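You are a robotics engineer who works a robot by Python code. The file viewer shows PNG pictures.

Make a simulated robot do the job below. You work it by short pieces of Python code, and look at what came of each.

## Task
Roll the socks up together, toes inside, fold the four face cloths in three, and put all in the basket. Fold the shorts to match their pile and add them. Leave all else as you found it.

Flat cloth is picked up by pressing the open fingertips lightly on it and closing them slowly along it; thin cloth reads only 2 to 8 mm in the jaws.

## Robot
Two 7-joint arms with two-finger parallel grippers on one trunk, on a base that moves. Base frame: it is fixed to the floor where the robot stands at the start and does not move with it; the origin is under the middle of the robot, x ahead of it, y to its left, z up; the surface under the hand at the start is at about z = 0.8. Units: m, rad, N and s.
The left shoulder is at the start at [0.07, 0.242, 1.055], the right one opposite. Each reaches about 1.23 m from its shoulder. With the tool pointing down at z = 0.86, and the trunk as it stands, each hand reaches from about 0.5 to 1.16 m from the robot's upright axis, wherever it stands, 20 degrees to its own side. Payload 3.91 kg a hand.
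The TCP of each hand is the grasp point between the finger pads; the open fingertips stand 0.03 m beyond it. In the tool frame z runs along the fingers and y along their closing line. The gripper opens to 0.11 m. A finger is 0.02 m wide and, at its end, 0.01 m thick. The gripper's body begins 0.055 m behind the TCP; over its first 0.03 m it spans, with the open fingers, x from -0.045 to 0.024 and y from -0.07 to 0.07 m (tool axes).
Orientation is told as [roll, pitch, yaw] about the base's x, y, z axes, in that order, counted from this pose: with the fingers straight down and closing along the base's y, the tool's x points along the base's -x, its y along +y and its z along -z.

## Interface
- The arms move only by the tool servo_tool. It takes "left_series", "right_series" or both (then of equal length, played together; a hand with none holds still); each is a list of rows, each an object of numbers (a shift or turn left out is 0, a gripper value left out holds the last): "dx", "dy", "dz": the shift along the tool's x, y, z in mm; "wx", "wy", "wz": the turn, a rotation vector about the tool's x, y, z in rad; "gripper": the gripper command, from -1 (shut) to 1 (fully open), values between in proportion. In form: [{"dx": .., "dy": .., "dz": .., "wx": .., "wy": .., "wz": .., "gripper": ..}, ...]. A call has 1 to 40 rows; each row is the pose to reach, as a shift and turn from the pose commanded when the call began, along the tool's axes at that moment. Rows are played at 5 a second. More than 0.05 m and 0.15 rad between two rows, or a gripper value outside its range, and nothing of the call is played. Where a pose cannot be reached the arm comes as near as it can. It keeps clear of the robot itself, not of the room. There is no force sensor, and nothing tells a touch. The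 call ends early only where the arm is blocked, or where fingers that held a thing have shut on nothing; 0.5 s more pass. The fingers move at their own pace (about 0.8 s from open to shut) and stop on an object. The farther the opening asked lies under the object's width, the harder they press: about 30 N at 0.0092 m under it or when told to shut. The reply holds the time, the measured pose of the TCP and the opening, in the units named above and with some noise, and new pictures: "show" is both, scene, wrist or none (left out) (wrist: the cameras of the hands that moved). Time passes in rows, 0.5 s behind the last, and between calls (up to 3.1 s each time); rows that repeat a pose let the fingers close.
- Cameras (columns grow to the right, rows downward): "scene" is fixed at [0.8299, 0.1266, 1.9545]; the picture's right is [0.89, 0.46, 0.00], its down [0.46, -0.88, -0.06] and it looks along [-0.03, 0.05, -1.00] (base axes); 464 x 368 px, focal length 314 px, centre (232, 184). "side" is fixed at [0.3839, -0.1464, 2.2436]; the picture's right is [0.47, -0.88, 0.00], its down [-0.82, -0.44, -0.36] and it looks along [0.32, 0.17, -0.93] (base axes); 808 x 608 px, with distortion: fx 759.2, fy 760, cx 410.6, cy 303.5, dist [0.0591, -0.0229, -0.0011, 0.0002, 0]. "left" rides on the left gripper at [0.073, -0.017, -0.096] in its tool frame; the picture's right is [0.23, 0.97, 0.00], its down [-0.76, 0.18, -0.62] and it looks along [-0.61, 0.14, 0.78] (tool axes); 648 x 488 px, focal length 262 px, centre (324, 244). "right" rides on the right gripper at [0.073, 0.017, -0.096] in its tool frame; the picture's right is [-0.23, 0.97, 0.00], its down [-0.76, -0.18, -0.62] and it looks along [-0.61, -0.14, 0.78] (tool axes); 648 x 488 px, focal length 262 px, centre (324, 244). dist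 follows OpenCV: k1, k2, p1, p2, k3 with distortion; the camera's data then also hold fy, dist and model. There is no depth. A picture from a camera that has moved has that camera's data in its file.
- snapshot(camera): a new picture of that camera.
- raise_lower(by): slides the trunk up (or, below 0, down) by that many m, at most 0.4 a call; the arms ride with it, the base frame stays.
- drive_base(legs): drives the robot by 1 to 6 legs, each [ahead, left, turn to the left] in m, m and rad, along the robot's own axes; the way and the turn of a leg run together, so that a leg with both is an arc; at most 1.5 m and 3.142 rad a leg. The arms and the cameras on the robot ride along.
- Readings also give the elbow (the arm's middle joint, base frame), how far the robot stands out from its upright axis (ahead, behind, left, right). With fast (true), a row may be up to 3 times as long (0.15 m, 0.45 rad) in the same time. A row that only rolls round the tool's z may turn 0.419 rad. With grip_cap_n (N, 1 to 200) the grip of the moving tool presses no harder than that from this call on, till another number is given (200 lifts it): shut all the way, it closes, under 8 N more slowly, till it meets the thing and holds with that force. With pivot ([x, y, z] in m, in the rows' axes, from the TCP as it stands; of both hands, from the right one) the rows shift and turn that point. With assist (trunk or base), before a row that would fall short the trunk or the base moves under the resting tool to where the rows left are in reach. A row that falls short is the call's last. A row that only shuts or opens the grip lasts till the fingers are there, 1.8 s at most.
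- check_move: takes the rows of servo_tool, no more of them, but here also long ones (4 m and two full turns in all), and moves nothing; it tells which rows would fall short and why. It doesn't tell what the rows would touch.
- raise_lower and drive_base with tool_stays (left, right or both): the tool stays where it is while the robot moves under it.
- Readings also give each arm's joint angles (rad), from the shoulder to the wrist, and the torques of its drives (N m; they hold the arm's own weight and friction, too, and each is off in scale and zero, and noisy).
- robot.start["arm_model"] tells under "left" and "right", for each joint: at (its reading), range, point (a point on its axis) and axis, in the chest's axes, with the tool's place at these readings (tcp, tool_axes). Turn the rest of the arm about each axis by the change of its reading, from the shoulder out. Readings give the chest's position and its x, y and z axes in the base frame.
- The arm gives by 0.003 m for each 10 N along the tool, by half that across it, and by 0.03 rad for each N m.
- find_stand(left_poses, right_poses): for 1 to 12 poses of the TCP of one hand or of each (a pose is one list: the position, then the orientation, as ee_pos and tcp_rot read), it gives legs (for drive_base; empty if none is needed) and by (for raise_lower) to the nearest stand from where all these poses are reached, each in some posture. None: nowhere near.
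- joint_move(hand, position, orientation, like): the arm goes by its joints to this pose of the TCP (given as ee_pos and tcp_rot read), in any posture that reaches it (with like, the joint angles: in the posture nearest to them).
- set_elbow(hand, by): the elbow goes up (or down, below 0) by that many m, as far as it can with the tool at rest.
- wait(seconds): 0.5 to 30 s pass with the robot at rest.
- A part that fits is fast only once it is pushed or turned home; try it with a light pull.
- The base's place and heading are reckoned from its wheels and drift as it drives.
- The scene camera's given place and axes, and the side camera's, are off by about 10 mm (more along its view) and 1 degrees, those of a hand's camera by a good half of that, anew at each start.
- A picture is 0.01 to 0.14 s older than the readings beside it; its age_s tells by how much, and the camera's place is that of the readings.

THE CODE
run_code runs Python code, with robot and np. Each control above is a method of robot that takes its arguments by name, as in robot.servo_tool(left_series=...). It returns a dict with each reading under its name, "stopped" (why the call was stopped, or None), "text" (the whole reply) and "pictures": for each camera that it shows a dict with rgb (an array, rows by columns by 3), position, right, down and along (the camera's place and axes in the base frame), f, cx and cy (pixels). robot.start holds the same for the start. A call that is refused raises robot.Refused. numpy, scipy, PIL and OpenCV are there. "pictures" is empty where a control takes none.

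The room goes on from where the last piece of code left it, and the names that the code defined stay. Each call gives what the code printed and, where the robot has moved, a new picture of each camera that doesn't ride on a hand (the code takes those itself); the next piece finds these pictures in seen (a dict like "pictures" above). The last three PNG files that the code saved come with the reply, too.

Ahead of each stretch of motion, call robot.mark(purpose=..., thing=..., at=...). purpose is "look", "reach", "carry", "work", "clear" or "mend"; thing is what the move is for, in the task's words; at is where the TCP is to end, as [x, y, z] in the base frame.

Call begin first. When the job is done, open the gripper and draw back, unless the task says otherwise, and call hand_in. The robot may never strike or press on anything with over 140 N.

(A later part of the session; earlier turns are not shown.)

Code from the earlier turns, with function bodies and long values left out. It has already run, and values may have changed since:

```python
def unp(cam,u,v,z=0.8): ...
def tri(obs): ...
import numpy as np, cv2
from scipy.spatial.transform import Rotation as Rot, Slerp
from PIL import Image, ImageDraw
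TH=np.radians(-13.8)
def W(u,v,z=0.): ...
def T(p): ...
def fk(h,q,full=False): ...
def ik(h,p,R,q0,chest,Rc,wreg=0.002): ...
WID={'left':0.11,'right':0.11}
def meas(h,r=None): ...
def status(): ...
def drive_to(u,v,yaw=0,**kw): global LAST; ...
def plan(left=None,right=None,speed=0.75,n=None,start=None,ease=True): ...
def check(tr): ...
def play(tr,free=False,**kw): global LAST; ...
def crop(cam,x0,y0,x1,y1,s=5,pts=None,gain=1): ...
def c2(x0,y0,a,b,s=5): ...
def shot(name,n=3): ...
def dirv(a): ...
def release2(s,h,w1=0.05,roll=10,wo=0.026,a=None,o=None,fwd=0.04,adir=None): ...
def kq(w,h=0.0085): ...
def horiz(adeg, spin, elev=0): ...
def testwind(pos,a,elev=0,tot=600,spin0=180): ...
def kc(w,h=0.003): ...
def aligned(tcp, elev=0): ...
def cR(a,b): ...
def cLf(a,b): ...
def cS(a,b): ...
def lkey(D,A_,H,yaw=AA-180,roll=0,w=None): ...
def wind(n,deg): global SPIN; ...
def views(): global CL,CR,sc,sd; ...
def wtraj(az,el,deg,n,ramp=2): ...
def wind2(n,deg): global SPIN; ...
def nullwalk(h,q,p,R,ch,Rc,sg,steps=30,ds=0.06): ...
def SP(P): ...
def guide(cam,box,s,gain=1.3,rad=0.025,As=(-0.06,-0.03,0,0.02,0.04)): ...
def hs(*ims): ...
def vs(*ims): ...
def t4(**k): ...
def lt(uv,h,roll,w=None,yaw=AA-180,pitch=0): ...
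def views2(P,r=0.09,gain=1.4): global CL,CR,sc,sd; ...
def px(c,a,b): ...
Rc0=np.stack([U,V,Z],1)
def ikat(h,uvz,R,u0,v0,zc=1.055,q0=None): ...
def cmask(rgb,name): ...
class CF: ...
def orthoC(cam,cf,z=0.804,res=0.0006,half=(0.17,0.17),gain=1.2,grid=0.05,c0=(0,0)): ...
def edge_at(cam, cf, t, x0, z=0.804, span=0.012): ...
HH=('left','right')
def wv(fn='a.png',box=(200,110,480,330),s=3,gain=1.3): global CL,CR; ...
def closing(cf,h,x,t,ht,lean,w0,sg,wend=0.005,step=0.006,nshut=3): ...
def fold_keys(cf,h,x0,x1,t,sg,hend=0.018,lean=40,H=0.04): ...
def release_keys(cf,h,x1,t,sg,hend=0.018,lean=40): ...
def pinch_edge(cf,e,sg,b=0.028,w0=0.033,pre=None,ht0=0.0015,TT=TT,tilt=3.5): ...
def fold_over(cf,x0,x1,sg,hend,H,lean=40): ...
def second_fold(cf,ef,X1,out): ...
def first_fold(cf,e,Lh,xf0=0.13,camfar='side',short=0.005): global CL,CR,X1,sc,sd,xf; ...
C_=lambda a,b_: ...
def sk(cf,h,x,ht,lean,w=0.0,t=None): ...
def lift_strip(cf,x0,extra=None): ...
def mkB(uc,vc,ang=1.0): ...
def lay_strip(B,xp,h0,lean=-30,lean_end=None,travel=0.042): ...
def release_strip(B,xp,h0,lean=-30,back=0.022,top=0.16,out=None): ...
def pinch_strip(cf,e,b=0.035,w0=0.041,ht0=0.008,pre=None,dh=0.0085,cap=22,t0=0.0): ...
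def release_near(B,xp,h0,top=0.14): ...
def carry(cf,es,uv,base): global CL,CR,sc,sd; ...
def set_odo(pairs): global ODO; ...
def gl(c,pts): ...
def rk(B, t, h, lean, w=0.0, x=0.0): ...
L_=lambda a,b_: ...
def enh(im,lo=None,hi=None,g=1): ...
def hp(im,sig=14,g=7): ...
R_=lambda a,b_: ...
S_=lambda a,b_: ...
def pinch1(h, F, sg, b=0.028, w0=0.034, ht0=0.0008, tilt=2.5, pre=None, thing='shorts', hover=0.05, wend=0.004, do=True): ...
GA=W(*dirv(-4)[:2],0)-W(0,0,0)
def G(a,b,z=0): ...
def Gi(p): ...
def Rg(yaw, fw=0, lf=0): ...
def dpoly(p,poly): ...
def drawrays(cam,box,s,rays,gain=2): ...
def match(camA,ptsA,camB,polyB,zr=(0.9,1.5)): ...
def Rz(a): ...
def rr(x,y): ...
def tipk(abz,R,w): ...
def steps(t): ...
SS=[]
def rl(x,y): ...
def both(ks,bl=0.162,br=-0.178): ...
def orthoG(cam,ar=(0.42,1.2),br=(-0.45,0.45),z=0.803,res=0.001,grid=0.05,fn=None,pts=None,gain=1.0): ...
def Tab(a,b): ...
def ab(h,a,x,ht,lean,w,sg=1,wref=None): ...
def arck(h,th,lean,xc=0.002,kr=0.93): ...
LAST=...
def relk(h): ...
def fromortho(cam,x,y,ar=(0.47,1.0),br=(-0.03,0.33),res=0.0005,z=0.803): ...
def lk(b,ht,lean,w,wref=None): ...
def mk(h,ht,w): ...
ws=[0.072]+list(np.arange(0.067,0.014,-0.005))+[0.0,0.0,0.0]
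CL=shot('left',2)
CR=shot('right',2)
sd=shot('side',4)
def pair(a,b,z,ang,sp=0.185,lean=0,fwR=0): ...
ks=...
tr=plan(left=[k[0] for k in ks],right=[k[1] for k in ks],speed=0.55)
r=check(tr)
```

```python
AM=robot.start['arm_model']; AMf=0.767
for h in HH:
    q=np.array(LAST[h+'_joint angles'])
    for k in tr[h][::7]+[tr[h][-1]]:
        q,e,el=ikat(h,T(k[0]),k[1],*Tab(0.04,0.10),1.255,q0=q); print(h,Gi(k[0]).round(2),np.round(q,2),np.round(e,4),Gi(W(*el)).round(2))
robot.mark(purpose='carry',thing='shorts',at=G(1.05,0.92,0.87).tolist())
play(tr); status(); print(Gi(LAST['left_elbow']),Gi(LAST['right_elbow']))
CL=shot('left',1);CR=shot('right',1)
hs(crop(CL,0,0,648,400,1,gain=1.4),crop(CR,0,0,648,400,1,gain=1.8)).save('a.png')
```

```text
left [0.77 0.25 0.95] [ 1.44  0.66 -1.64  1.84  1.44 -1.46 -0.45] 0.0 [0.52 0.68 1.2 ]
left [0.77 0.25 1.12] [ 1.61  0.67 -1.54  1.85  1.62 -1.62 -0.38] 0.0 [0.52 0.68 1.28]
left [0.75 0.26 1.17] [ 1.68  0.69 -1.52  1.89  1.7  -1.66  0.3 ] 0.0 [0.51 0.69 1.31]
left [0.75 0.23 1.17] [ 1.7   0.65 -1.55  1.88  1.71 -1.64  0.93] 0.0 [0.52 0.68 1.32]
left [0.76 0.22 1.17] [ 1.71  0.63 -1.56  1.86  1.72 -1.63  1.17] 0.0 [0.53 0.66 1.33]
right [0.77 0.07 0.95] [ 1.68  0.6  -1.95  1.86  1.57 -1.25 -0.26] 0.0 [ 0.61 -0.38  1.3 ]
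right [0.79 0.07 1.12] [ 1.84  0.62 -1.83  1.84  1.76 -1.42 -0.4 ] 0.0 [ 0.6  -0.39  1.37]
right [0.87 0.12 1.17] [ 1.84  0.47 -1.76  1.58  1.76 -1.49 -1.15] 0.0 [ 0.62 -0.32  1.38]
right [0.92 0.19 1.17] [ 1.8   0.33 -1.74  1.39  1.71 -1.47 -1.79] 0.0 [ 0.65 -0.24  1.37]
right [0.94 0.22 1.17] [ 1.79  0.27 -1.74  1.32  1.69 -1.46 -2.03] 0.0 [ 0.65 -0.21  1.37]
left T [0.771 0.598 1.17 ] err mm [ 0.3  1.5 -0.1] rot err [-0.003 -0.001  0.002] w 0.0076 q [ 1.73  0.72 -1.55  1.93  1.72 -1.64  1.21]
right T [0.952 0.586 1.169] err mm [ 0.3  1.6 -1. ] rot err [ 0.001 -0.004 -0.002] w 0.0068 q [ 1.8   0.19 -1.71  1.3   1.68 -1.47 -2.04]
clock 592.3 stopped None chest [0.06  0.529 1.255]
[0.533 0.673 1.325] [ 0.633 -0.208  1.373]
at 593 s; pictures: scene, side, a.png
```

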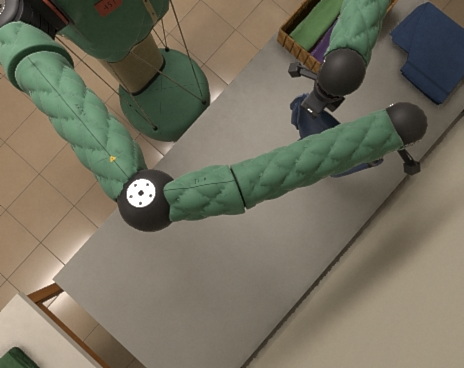

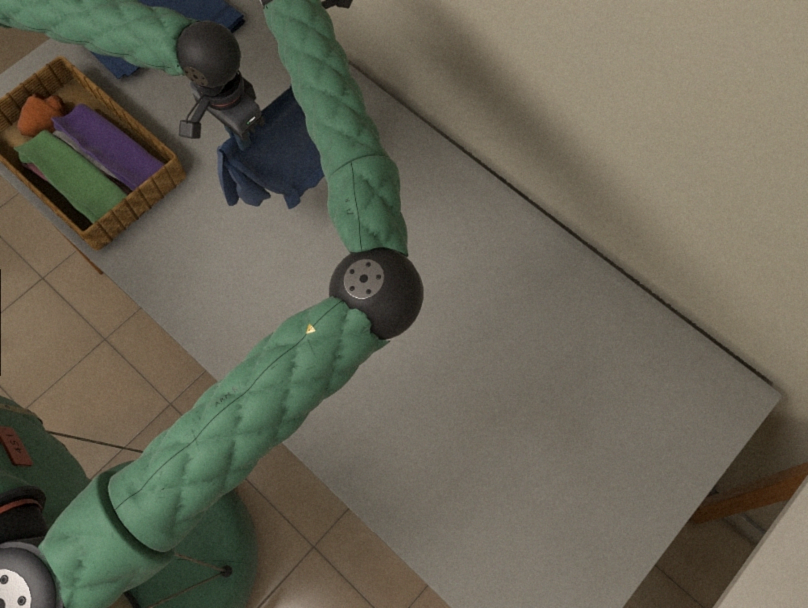

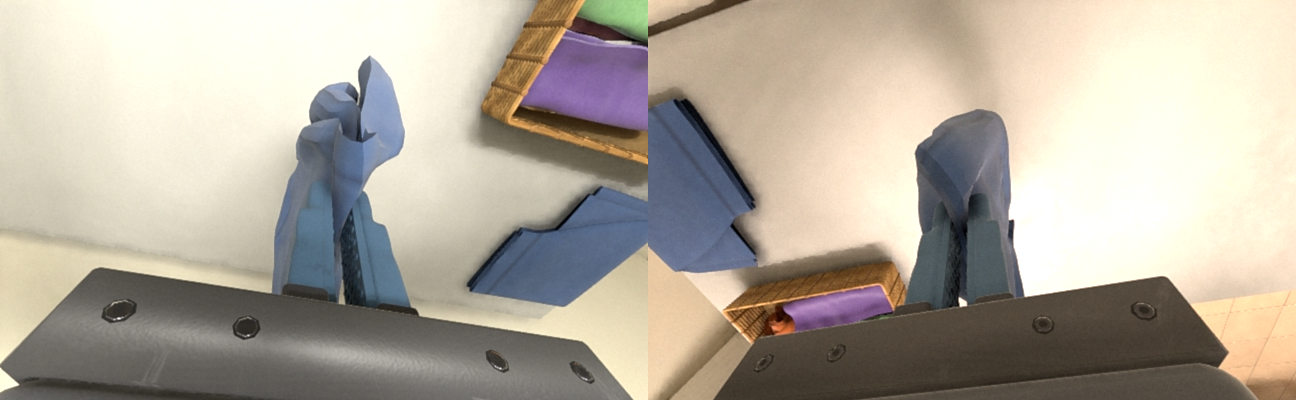

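```python
r_=SS[3][1]
def campose(h,p,R):
    c=dict(CR if h=='right' else CL); p0,R0=c['tcp']; M=R@R0.T
    for k in ('right','down','along'): c[k]=M@c[k]
    c['position']=p+M@(c['position']-p0); return c
c=campose('right',W(0.785,0.338,1.45),Rg(105))
for uv in ((547,262),(623,265),(575,300)): print('foot',Gi(unp(c,*uv,0.0)).round(2))
c=campose('left',W(0.811,0.555,1.48),Rg(88))
for uv in ((520,262),(587,273),(395,272),(455,285),(500,325),(620,275)): print('L',uv,Gi(unp(c,*uv,0.0)).round(2))
hs(orthoG(r_,(-0.8,1.2),(-0.2,2.4),z=0.0,res=0.003,grid=0.2,gain=1.6),Image.fromarray(r_['rgb'])).save('a.png')
def lay(b,z,lean,fwR=10,a=0.96): return pair(a,b,z,90,lean=lean,fwR=fwR)
for a0,b0,yw in ((0.12,0.75,15),(0.12,0.85,10),(0.12,0.95,0)):
    for hi,h in enumerate(('left','right')):
        q=np.array(LAST[h+'_joint angles'])
        for k in (lay(0.62,1.09,0),lay(0.76,0.985,22),lay(0.905,0.845,48),lay(0.95,0.85,48)):
            Rc=Rz(yw-4)@Rc0; ch=G(a0,b0,1.255)+Rc@np.array([0.011,0,0])
            q,e=ik(h,k[hi][0],k[hi][1],q,ch,Rc); el=ch+Rc@fk(h,q,True)[2][3]; print((a0,b0,yw),h,np.round(q,2),np.round(e,3),Gi(el).round(2))
print(np.degrees(np.arctan2(Rc0[1,0],Rc0[0,0])),np.degrees(TH))
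```

```text
foot [-1.04  1.23  0.  ]
foot [-1.67  1.25  0.  ]
foot [-1.55  1.68  0.  ]
L (520, 262) [-1.02  1.22  0.  ]
L (587, 273) [-1.66  1.22  0.  ]
L (395, 272) [-0.07  1.54  0.  ]
L (455, 285) [-0.65  1.58  0.  ]
L (500, 325) [-1.4   2.04  0.  ]
L (620, 275) [-1.95  1.19  0.  ]
(0.12, 0.75, 15) left [ 1.66 -0.05 -1.58  1.43  1.67 -1.57  1.22] 0.0 [0.66 1.08 1.31]
(0.12, 0.75, 15) left [ 1.42  0.31 -1.52  1.65  1.63 -1.25  1.04] 0.0 [0.6  1.26 1.18]
(0.12, 0.75, 15) left [ 1.05  0.57 -1.32  1.57  1.86 -1.04  0.48] 0.0 [0.46 1.36 1.03]
(0.12, 0.75, 15) left [ 1.04  0.62 -1.3   1.56  1.9  -1.08  0.42] 0.0 [0.45 1.38 1.04]
(0.12, 0.75, 15) right [ 1.8   0.91 -1.81  1.63  1.57 -1.41 -2.17] 0.0 [0.7  0.23 1.33]
(0.12, 0.75, 15) right [ 1.72  0.54 -1.95  1.46  1.42 -1.57 -1.99] 0.0 [0.78 0.42 1.32]
(0.12, 0.75, 15) right [ 1.5   0.04 -2.11  0.91  1.34 -1.78 -2.06] 0.0 [0.77 0.68 1.2 ]
(0.12, 0.75, 15) right [ 1.48 -0.05 -2.11  0.78  1.34 -1.8  -2.11] 0.0 [0.75 0.73 1.19]
(0.12, 0.85, 10) left [ 1.66 -0.13 -1.58  1.33  1.67 -1.57  1.28] 0.0 [0.69 1.09 1.31]
(0.12, 0.85, 10) left [ 1.43  0.26 -1.53  1.63  1.59 -1.23  1.17] 0.0 [0.65 1.29 1.19]
(0.12, 0.85, 10) left [ 1.05  0.56 -1.35  1.64  1.78 -0.94  0.64] 0.0 [0.52 1.43 1.03]
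(0.12, 0.85, 10) left [ 1.04  0.62 -1.33  1.64  1.82 -0.97  0.58] 0.0 [0.5  1.45 1.03]
(0.12, 0.85, 10) right [ 1.79  0.92 -1.8   1.59  1.58 -1.4  -2.31] 0.0 [0.65 0.28 1.33]
(0.12, 0.85, 10) right [ 1.72  0.58 -1.95  1.49  1.39 -1.55 -2.08] 0.0 [0.74 0.44 1.32]
(0.12, 0.85, 10) right [ 1.52  0.1  -2.11  1.05  1.29 -1.76 -2.06] 0.0 [0.77 0.69 1.22]
(0.12, 0.85, 10) right [ 1.51  0.02 -2.1   0.96  1.3  -1.77 -2.08] 0.0 [0.76 0.74 1.21]
(0.12, 0.95, 0) left [ 1.66 -0.1  -1.59  1.25  1.67 -1.57  1.35] 0.0 [0.72 1.1  1.31]
(0.12, 0.95, 0) left [ 1.44  0.31 -1.54  1.64  1.55 -1.2   1.32] 0.0 [0.72 1.32 1.19]
(0.12, 0.95, 0) left [ 1.06  0.64 -1.4   1.72  1.69 -0.8   0.83] 0.0 [0.6  1.49 1.04]
(0.12, 0.95, 0) left [ 1.05  0.71 -1.37  1.74  1.74 -0.82  0.76] 0.0 [0.57 1.52 1.05]
(0.12, 0.95, 0) right [ 1.76  0.79 -1.78  1.45  1.61 -1.38 -2.48] 0.0 [0.59 0.35 1.33]
(0.12, 0.95, 0) right [ 1.71  0.48 -1.94  1.43  1.37 -1.5  -2.21] 0.0 [0.68 0.49 1.31]
(0.12, 0.95, 0) right [ 1.53  0.03 -2.13  1.06  1.24 -1.7  -2.13] 0.0 [0.73 0.72 1.22]
(0.12, 0.95, 0) right [ 1.52 -0.04 -2.11  0.98  1.25 -1.72 -2.15] 0.0 [0.73 0.76 1.21]
-13.8 -13.8
at 593 s; pictures: a.png
```

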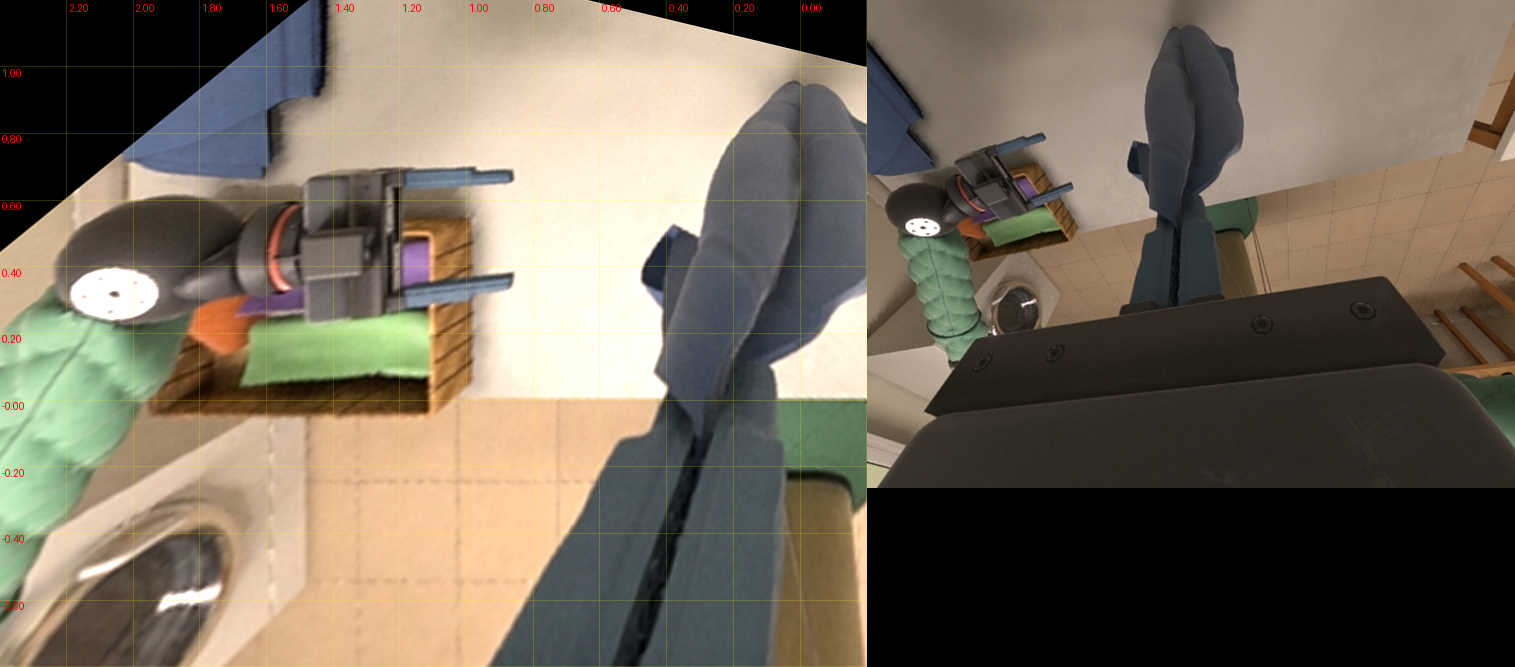

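```python
robot.mark(purpose='carry',thing='shorts',at=G(1.05,0.92,0.87).tolist())
drive_to(*Tab(0.12,0.48),yaw=-4); WID['left']=0;WID['right']=0; status()
print([Gi(meas(h)[0]).round(3) for h in HH])
CL=shot('left',2);CR=shot('right',2)
hs(crop(CL,0,0,648,400,1,gain=1.4),crop(CR,0,0,648,400,1,gain=1.8)).save('a.png')
hs(orthoG(CL,(0.75,1.22),(0.55,1.0),z=0.825,res=0.0007,grid=0.05,gain=1.4),orthoG(CR,(0.75,1.22),(0.55,1.0),z=0.825,res=0.0007,grid=0.05,gain=1.8)).save('b.png')
```

```text
left T [0.875 0.966 1.17 ] err mm [0. 0. 0.] rot err [0. 0. 0.] w 0.0076 q [ 1.73  0.72 -1.55  1.93  1.72 -1.64  1.21]
right T [1.056 0.953 1.168] err mm [0. 0. 0.] rot err [0. 0. 0.] w 0.0068 q [ 1.8   0.19 -1.71  1.3   1.68 -1.47 -2.04]
clock 596.3 stopped None chest [0.164 0.898 1.255]
[array([0.836, 0.596, 1.17 ]), array([1.017, 0.596, 1.168])]
at 597 s; pictures: scene, side, a.png, b.png
```

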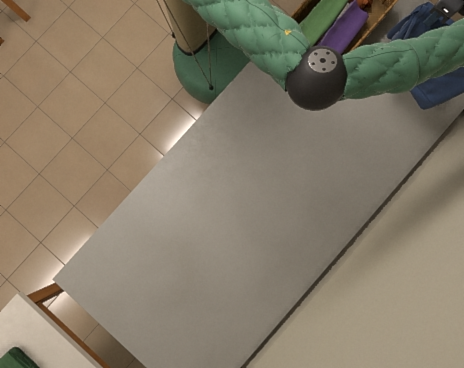

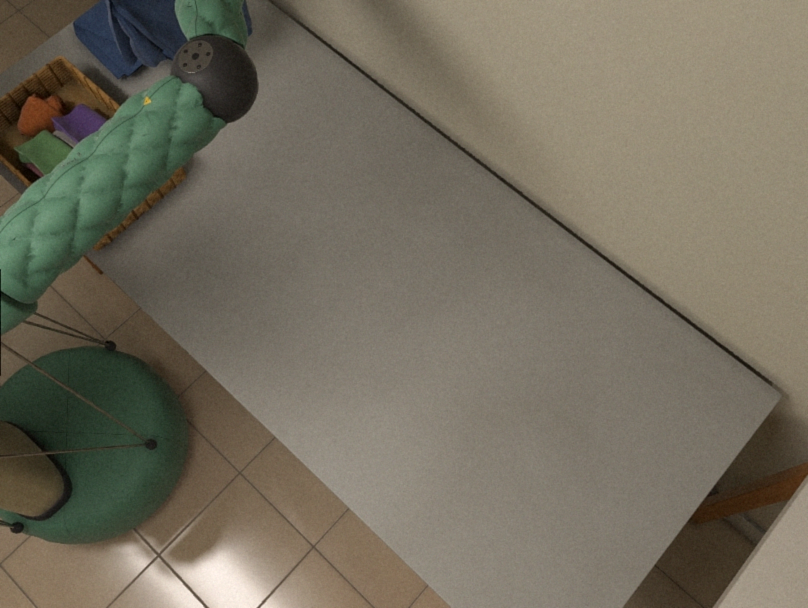

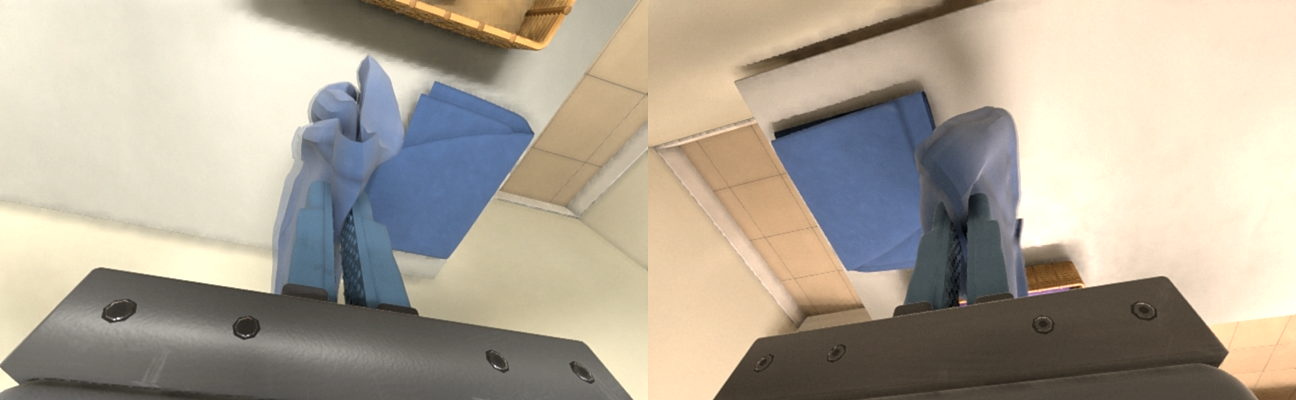

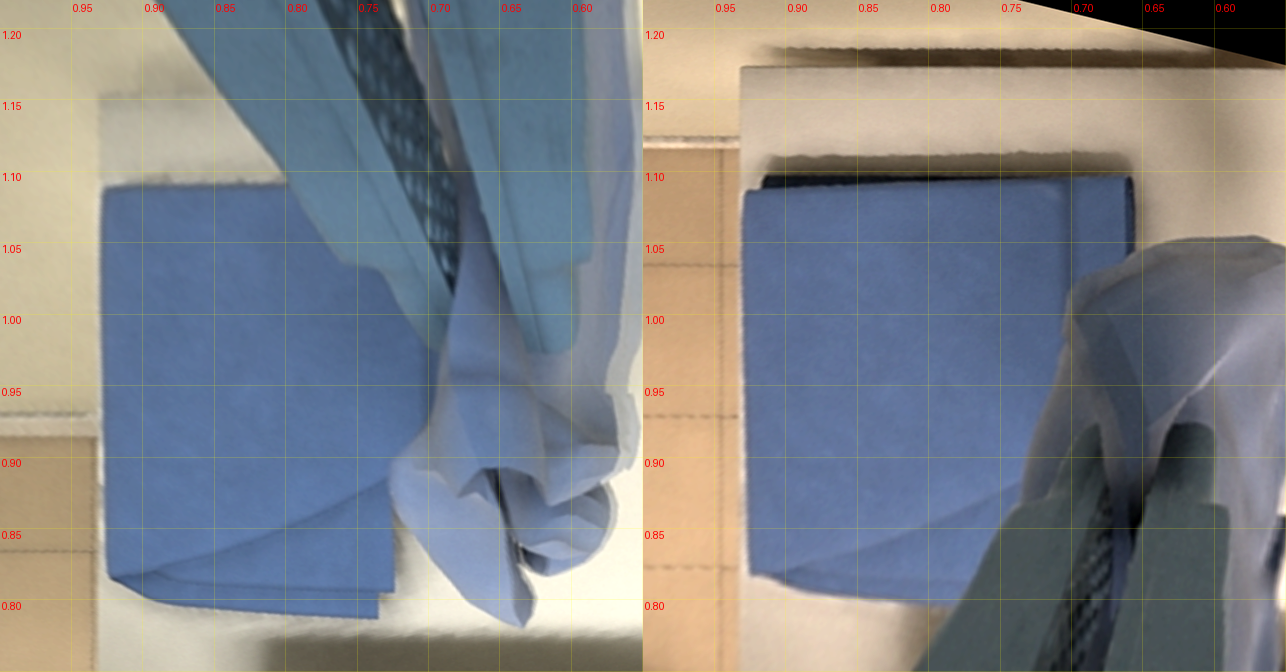

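```python
drive_to(*Tab(0.13,0.90),yaw=-4,tool_stays='both'); WID['left']=0;WID['right']=0; status()
print([Gi(meas(h)[0]).round(3) for h in HH],Gi(LAST['left_elbow']),Gi(LAST['right_elbow']))
CL=shot('left',2);CR=shot('right',2)
hs(crop(CL,0,0,648,400,1,gain=1.4),crop(CR,0,0,648,400,1,gain=1.8)).save('a.png')
hs(orthoG(CL,(0.75,1.22),(0.55,1.0),z=0.825,res=0.0007,grid=0.05,gain=1.4),orthoG(CR,(0.75,1.22),(0.55,1.0),z=0.825,res=0.0007,grid=0.05,gain=1.8)).save('b.png')
```

```text
left T [0.873 0.954 1.17 ] err mm [0. 0. 0.] rot err [0. 0. 0.] w 0.0076 q [ 1.73 -0.03 -1.54  1.44  1.71 -1.61  1.47]
right T [1.053 0.941 1.168] err mm [0. 0. 0.] rot err [0. 0. 0.] w 0.0068 q [ 1.84  0.83 -1.74  1.59  1.64 -1.48 -2.39]
clock 608.2 stopped None chest [0.208 1.308 1.254]
[array([0.835, 0.584, 1.17 ]), array([1.015, 0.583, 1.168])] [0.736 1.082 1.342] [0.58  0.277 1.352]
at 608 s; pictures: scene, side, a.png, b.png
```

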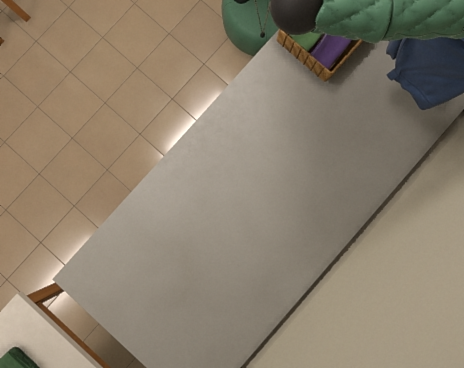

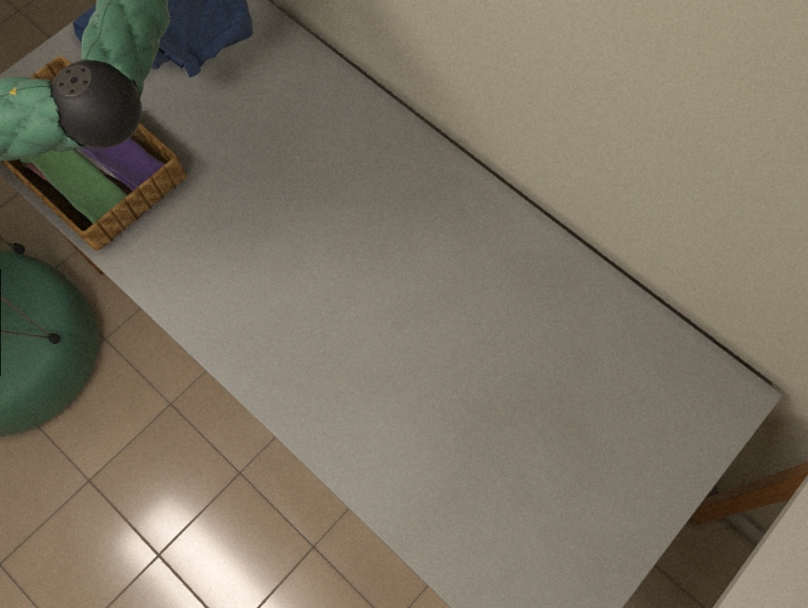

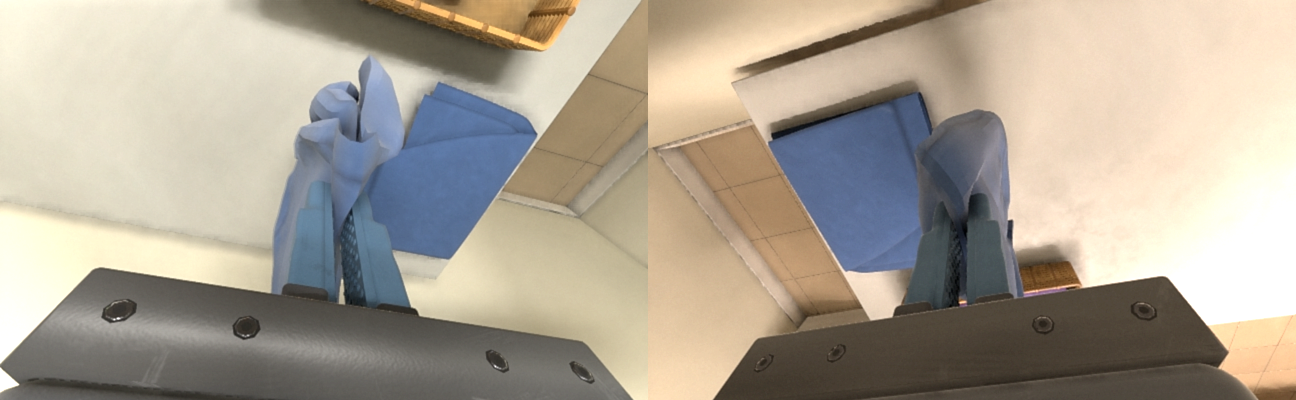

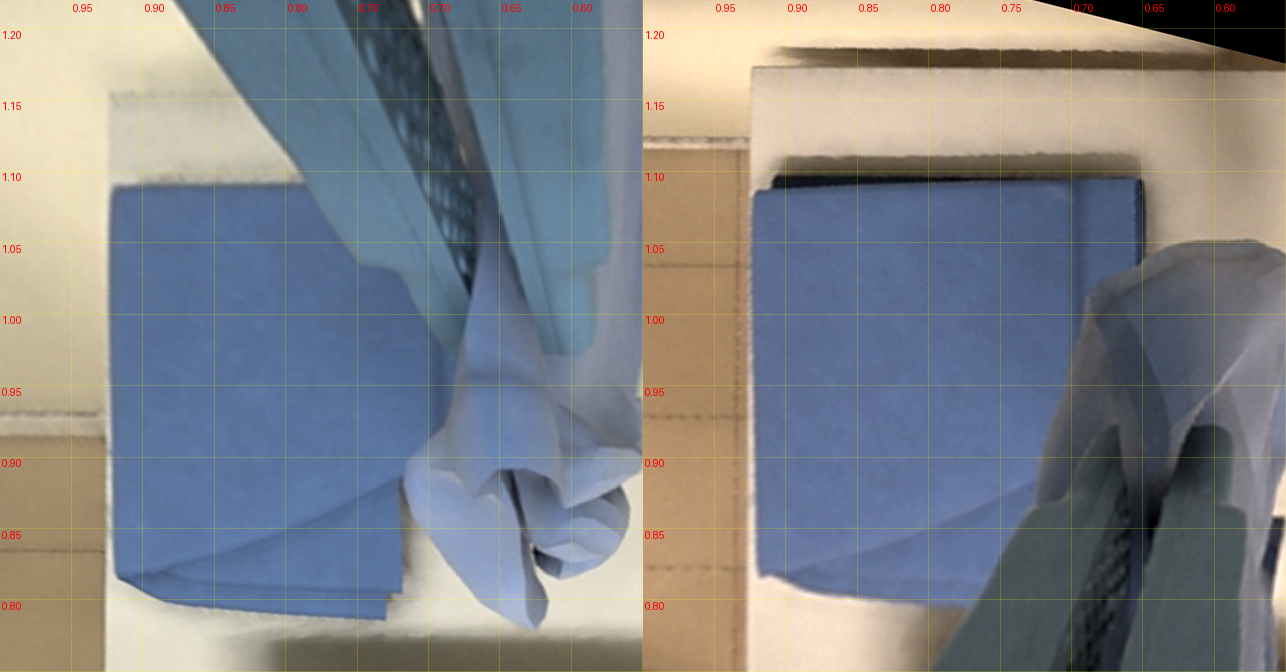

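```python
def lay(b,z,lean,fwR=9,a=0.950): return pair(a,b,z,90,lean=lean,fwR=fwR)
ks=[lay(0.603,1.088,3,a=0.945),lay(0.663,1.045,12),lay(0.745,0.985,25),lay(0.825,0.915,38),lay(0.874,0.866,48),lay(0.896,0.847,52)]
tr=plan(left=[k[0] for k in ks],right=[k[1] for k in ks],speed=0.5); print(len(tr['left']),steps(tr['left'])); r=check(tr)
cam_ext=[Gi(k[0]+k[1]@np.array([0.10,0.017,-0.096]))[0] for k in tr['right']]; print('camera a max',max(cam_ext))
robot.mark(purpose='carry',thing='shorts',at=tr['right'][-1][0].tolist())
if 'every row' in r['text']:
    play(tr); status(); print(Gi(LAST['left_elbow']),Gi(LAST['right_elbow']))
    CL=shot('left',2);CR=shot('right',2); sd=shot('side',4); sc=shot('scene',4)
    hs(crop(CL,0,0,648,400,1,gain=1.4),crop(CR,0,0,648,400,1,gain=1.8)).save('a.png')
    hs(crop(sd,50,0,280,120,4,gain=2),crop(sc,370,0,464,120,4,gain=1.7)).save('b.png')
```

```text
19 (np.float64(0.029944616303160837), 0.06270112827109264)
every row is in reach
camera a max 1.121558091464445
left T [0.92  1.289 0.866] err mm [0.1 1.6 0.1] rot err [-0.     0.     0.004] w 0.0074 q [ 1.03  0.76 -1.38  1.82  1.76 -0.74  0.75]
right T [1.099 1.276 0.866] err mm [-0.3  1.4  0.5] rot err [-0.002 -0.001 -0.   ] w 0.0068 q [ 1.54 -0.04 -2.13  1.06  1.26 -1.8  -2.09]
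clock 612.9 stopped None chest [0.208 1.317 1.255]
[0.569 1.481 1.049] [0.74  0.703 1.222]
at 613 s; pictures: scene, side, a.png, b.png
```

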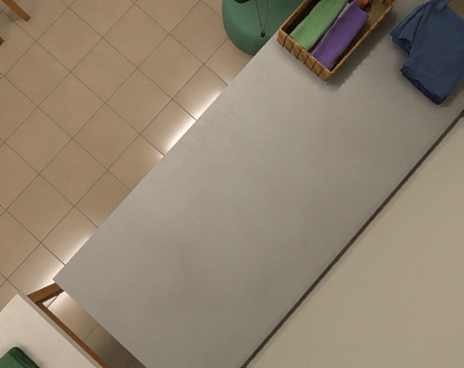

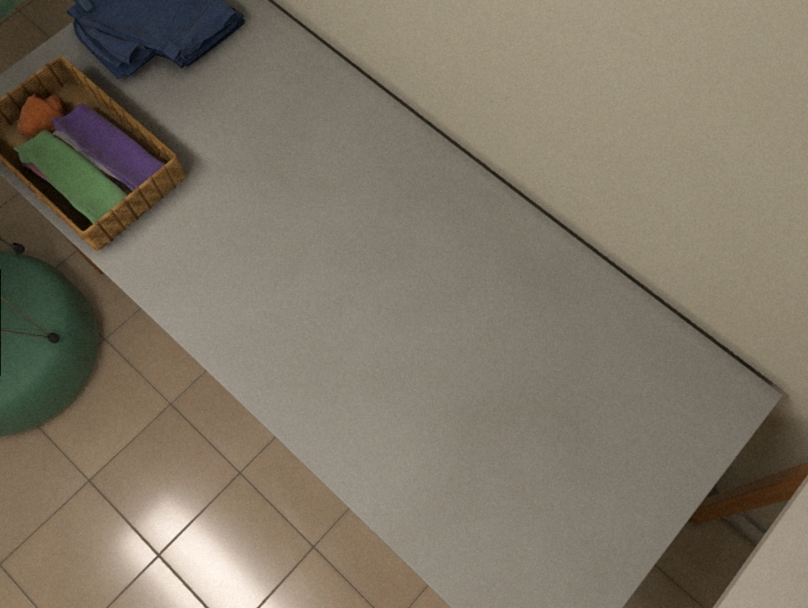

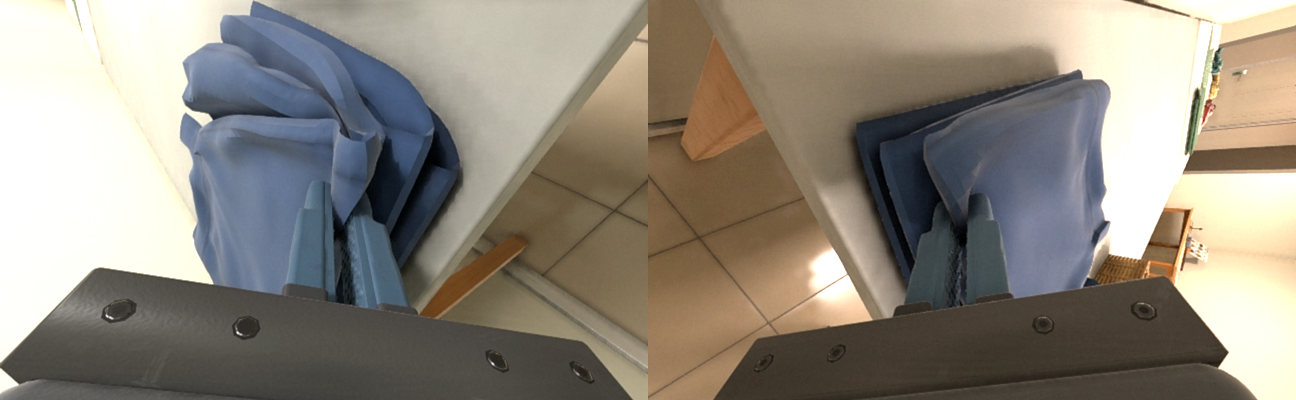

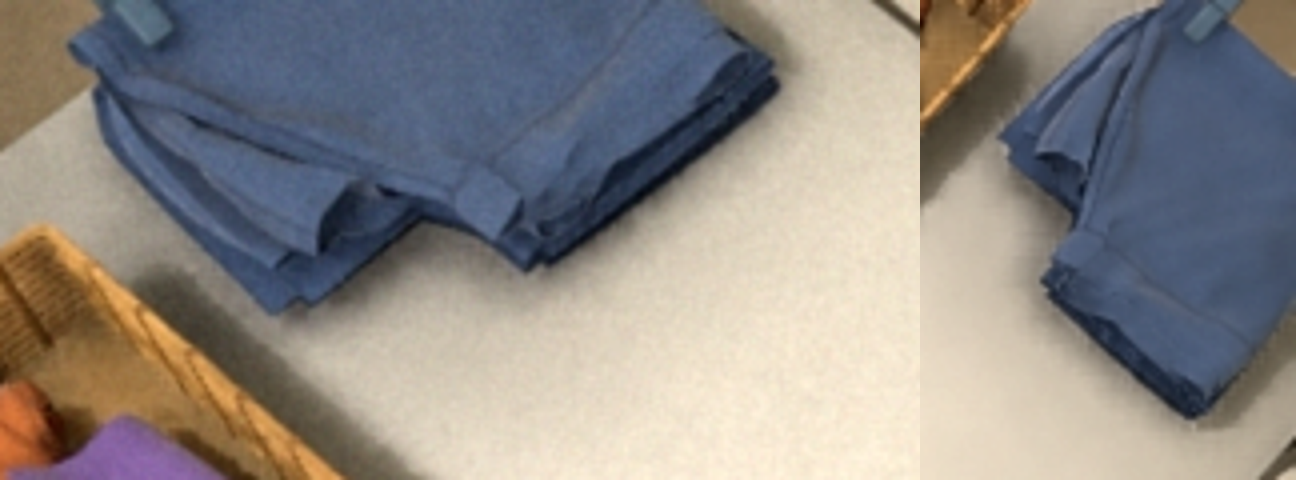

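```python
sd=shot('side',15); sc=shot('scene',15); CL=shot('left',4);CR=shot('right',4)
hs(enh(orthoG(sd,(0.75,1.15),(0.6,1.0),z=0.84,res=0.0005,grid=0.05)),enh(orthoG(sc,(0.75,1.15),(0.6,1.0),z=0.84,res=0.0005,grid=0.05))).save('b.png')
hs(enh(crop(CL,160,0,480,320,3)),enh(crop(CR,190,50,480,320,3))).save('a.png')
print('waist corner',Gi(tri([(sd,*c2(50,0,495,238,4)),(sc,*c2(370,0,1052-920,255,4))])[0]).round(3))
print('pile waist corner',Gi(tri([(sd,*c2(50,0,526,272,4)),(sc,*c2(370,0,1040-920,282,4))])[0]).round(3))
print('fold corner',Gi(tri([(sd,*c2(50,0,68,47,4)),(CL,375,134)])[0]).round(3))
print('hem corner',Gi(tri([(sd,*c2(50,0,318,253,4)),(sc,*c2(370,0,1037-920,155,4))])[0]).round(3))
```

```text
waist corner [0.896 0.665 0.851]
pile waist corner [0.909 0.673 0.804]
fold corner [0.816 0.921 0.864]
hem corner [0.827 0.737 0.839]
at 613 s; pictures: b.png, a.png
```

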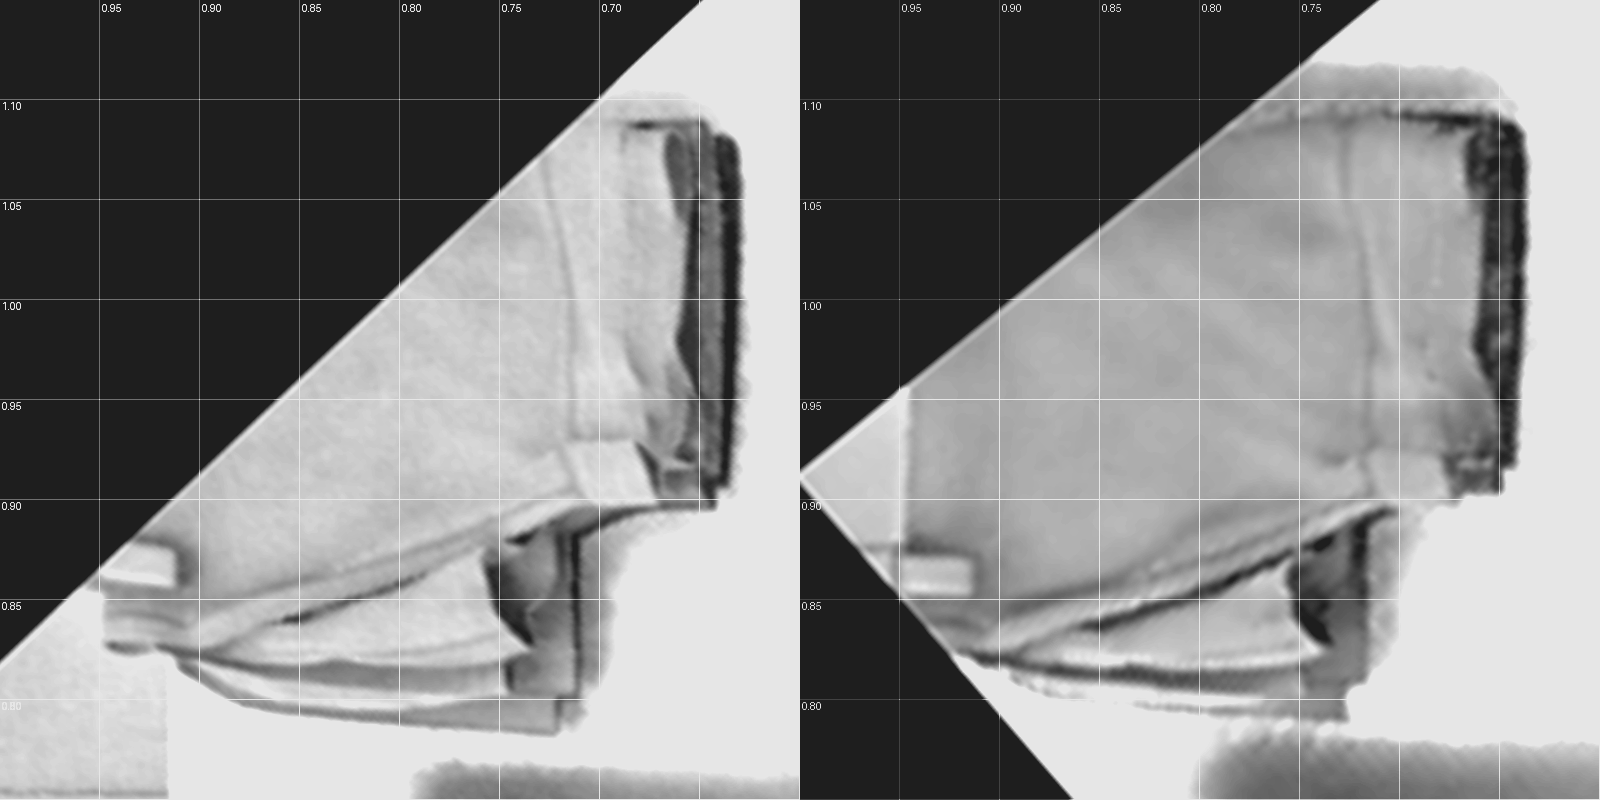

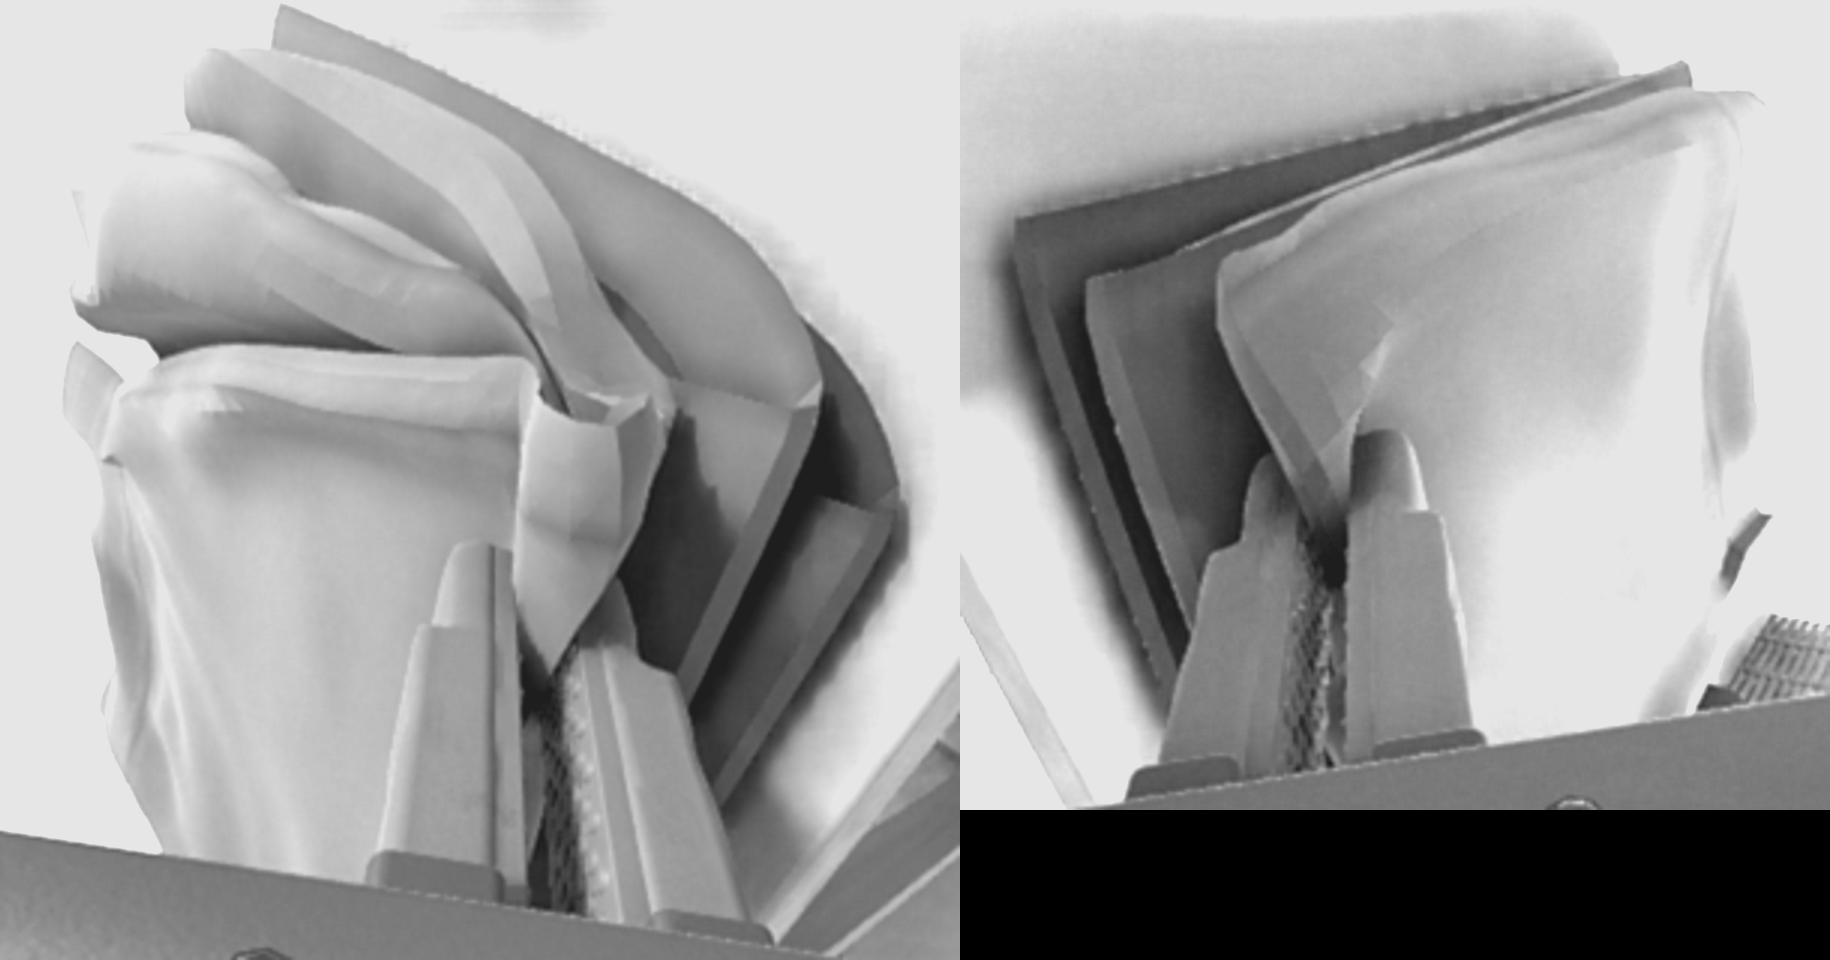

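```python
def relp(b,z,lean,w,fwR=9):
    k=lay(b,z,lean,fwR); return [(x[0],x[1],w) for x in k]
rows=[relp(0.897,0.848,52,0.017),relp(0.906,0.849,52,0.024),relp(0.919,0.849,52,0.031),relp(0.934,0.85,51,0.037),relp(0.950,0.856,48,0.04)]
tr=dict(left=[k[0] for k in rows],right=[k[1] for k in rows])
ks=[relp(0.958,0.89,38,0.04),relp(0.945,0.95,15,0.04,14)]
tr=plan(left=[k[0] for k in ks],right=[k[1] for k in ks],speed=0.7,start=tr); print(len(tr['left']),steps(tr['left'])); r=check(tr)
robot.mark(purpose='clear',thing='shorts',at=tr['right'][-1][0].tolist())
if 'every row' in r['text']:
    play(tr); status(); print(Gi(LAST['left_elbow']),Gi(LAST['right_elbow']))
    CL=shot('left',3);CR=shot('right',3); sd=shot('side',8); sc=shot('scene',8)
    hs(crop(CL,0,0,648,400,1,gain=1.4),crop(CR,0,0,648,400,1,gain=1.8)).save('a.png')
    hs(crop(sd,50,0,280,120,4,gain=2),crop(sc,370,0,464,120,4,gain=1.7)).save('b.png')
```

```text
11 (np.float64(0.021604312942147427), 0.11519173063162584)
every row is in reach
left T [0.922 1.323 0.98 ] err mm [-0.1  2.9  0.7] rot err [-0.005  0.002  0.004] w 0.0404 q [ 1.42  0.71 -1.55  1.92  1.52 -1.29  1.2 ]
right T [1.098 1.31  0.978] err mm [-0.8  2.5  0.1] rot err [-0.    -0.003  0.001] w 0.04 q [ 1.64  0.2  -1.84  1.37  1.34 -1.46 -1.98]
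clock 615.6 stopped None chest [0.208 1.315 1.256]
[0.635 1.458 1.192] [0.737 0.576 1.281]
at 616 s; pictures: scene, side, a.png, b.png
```

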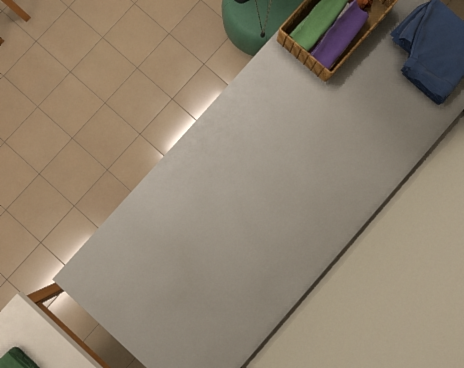

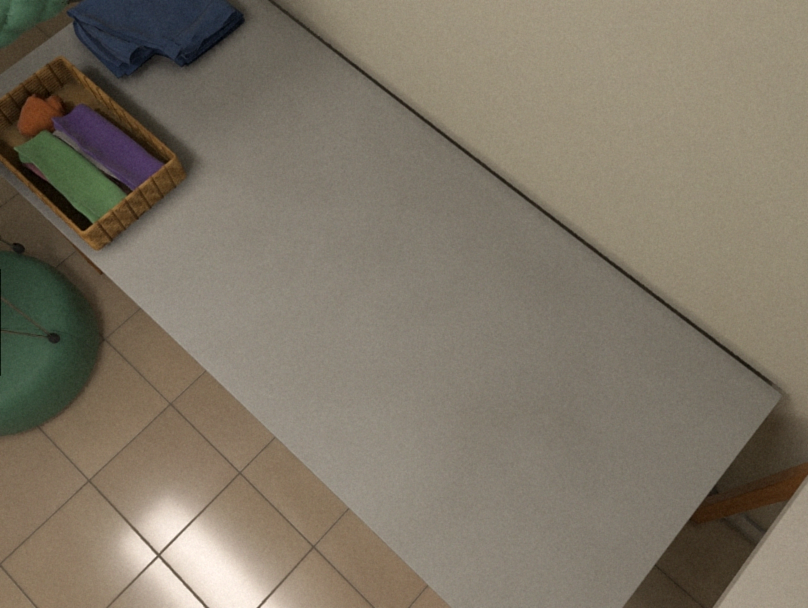

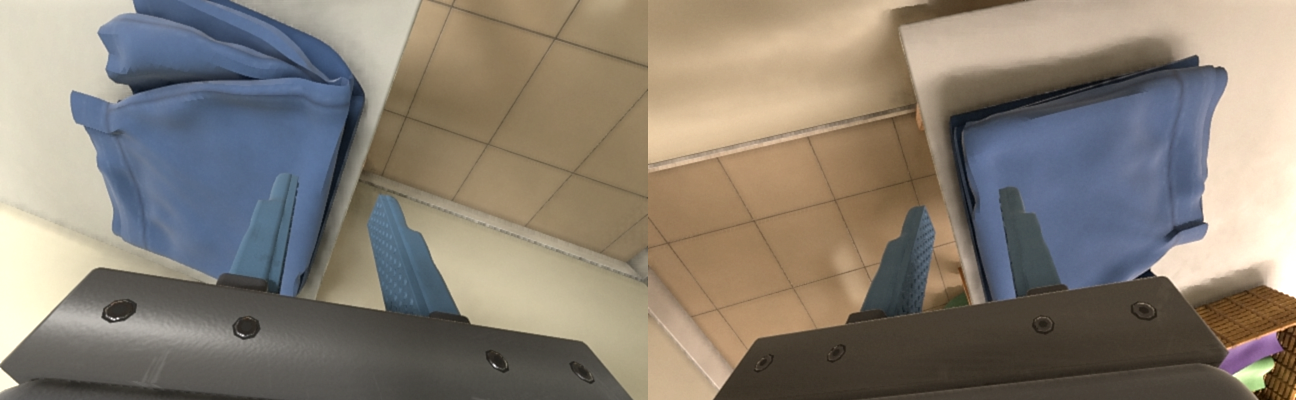

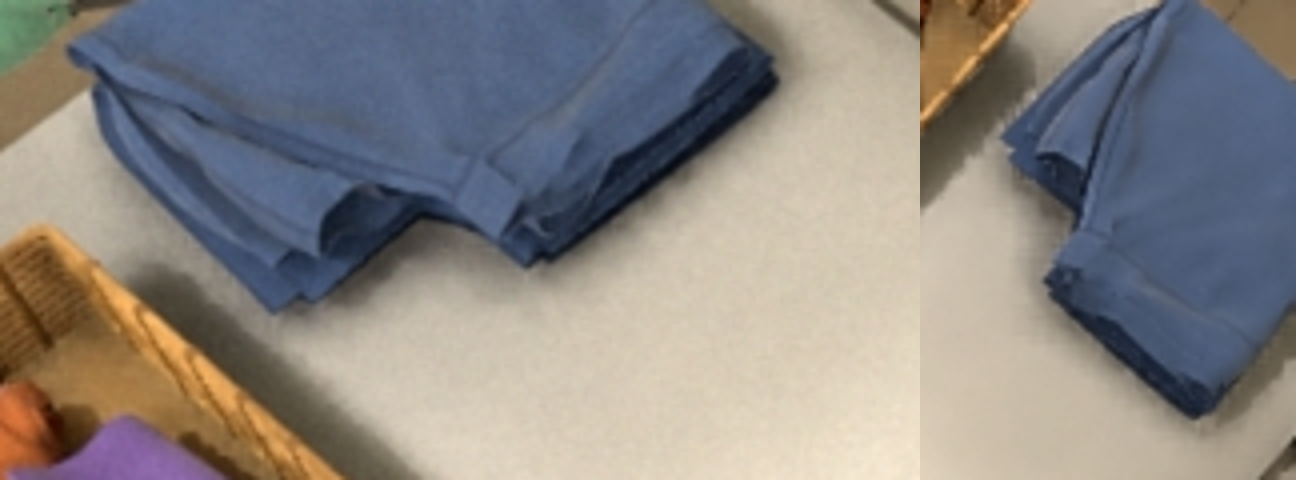

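```python
hs(enh(crop(CL,60,0,380,300,3)),enh(crop(CR,290,40,600,310,3))).save('a.png')
hs(orthoG(CL,(0.76,1.14),(0.6,0.98),z=0.848,res=0.0005,grid=0.05,gain=1.4),orthoG(CR,(0.76,1.14),(0.6,0.98),z=0.848,res=0.0005,grid=0.05,gain=1.8)).save('b.png')
for nm,ob in dict(waist_outer=[(CL,72,91),(CR,1207-648,224)],pleat_end=[(CL,121,132),(CR,1166-648,241)],waist_centre=[(CL,113,234),(CR,1227-648,68)],fold_outer=[(CL,350,81),(sd,*c2(50,0,67,47,4))],
                  hem_puff=[(CL,106,76),(sd,*c2(50,0,352,185,4))],hem_out=[(CL,98,33),(sd,*c2(50,0,320,253,4))]).items():
    P,e=tri(ob); print(nm,Gi(P).round(3),np.round(e,1))
```

```text
waist_outer [0.904 0.633 0.831] [2.1 1.7]
pleat_end [0.915 0.717 0.857] [0.7 0.6]
waist_centre [1.079 0.652 0.848] [0.7 1.1]
fold_outer [0.816 0.925 0.861] [4.2 1.1]
hem_puff [0.861 0.731 0.871] [1.5 0.5]
hem_out [0.829 0.72  0.859] [10.1  3.1]
at 616 s; pictures: a.png, b.png
```

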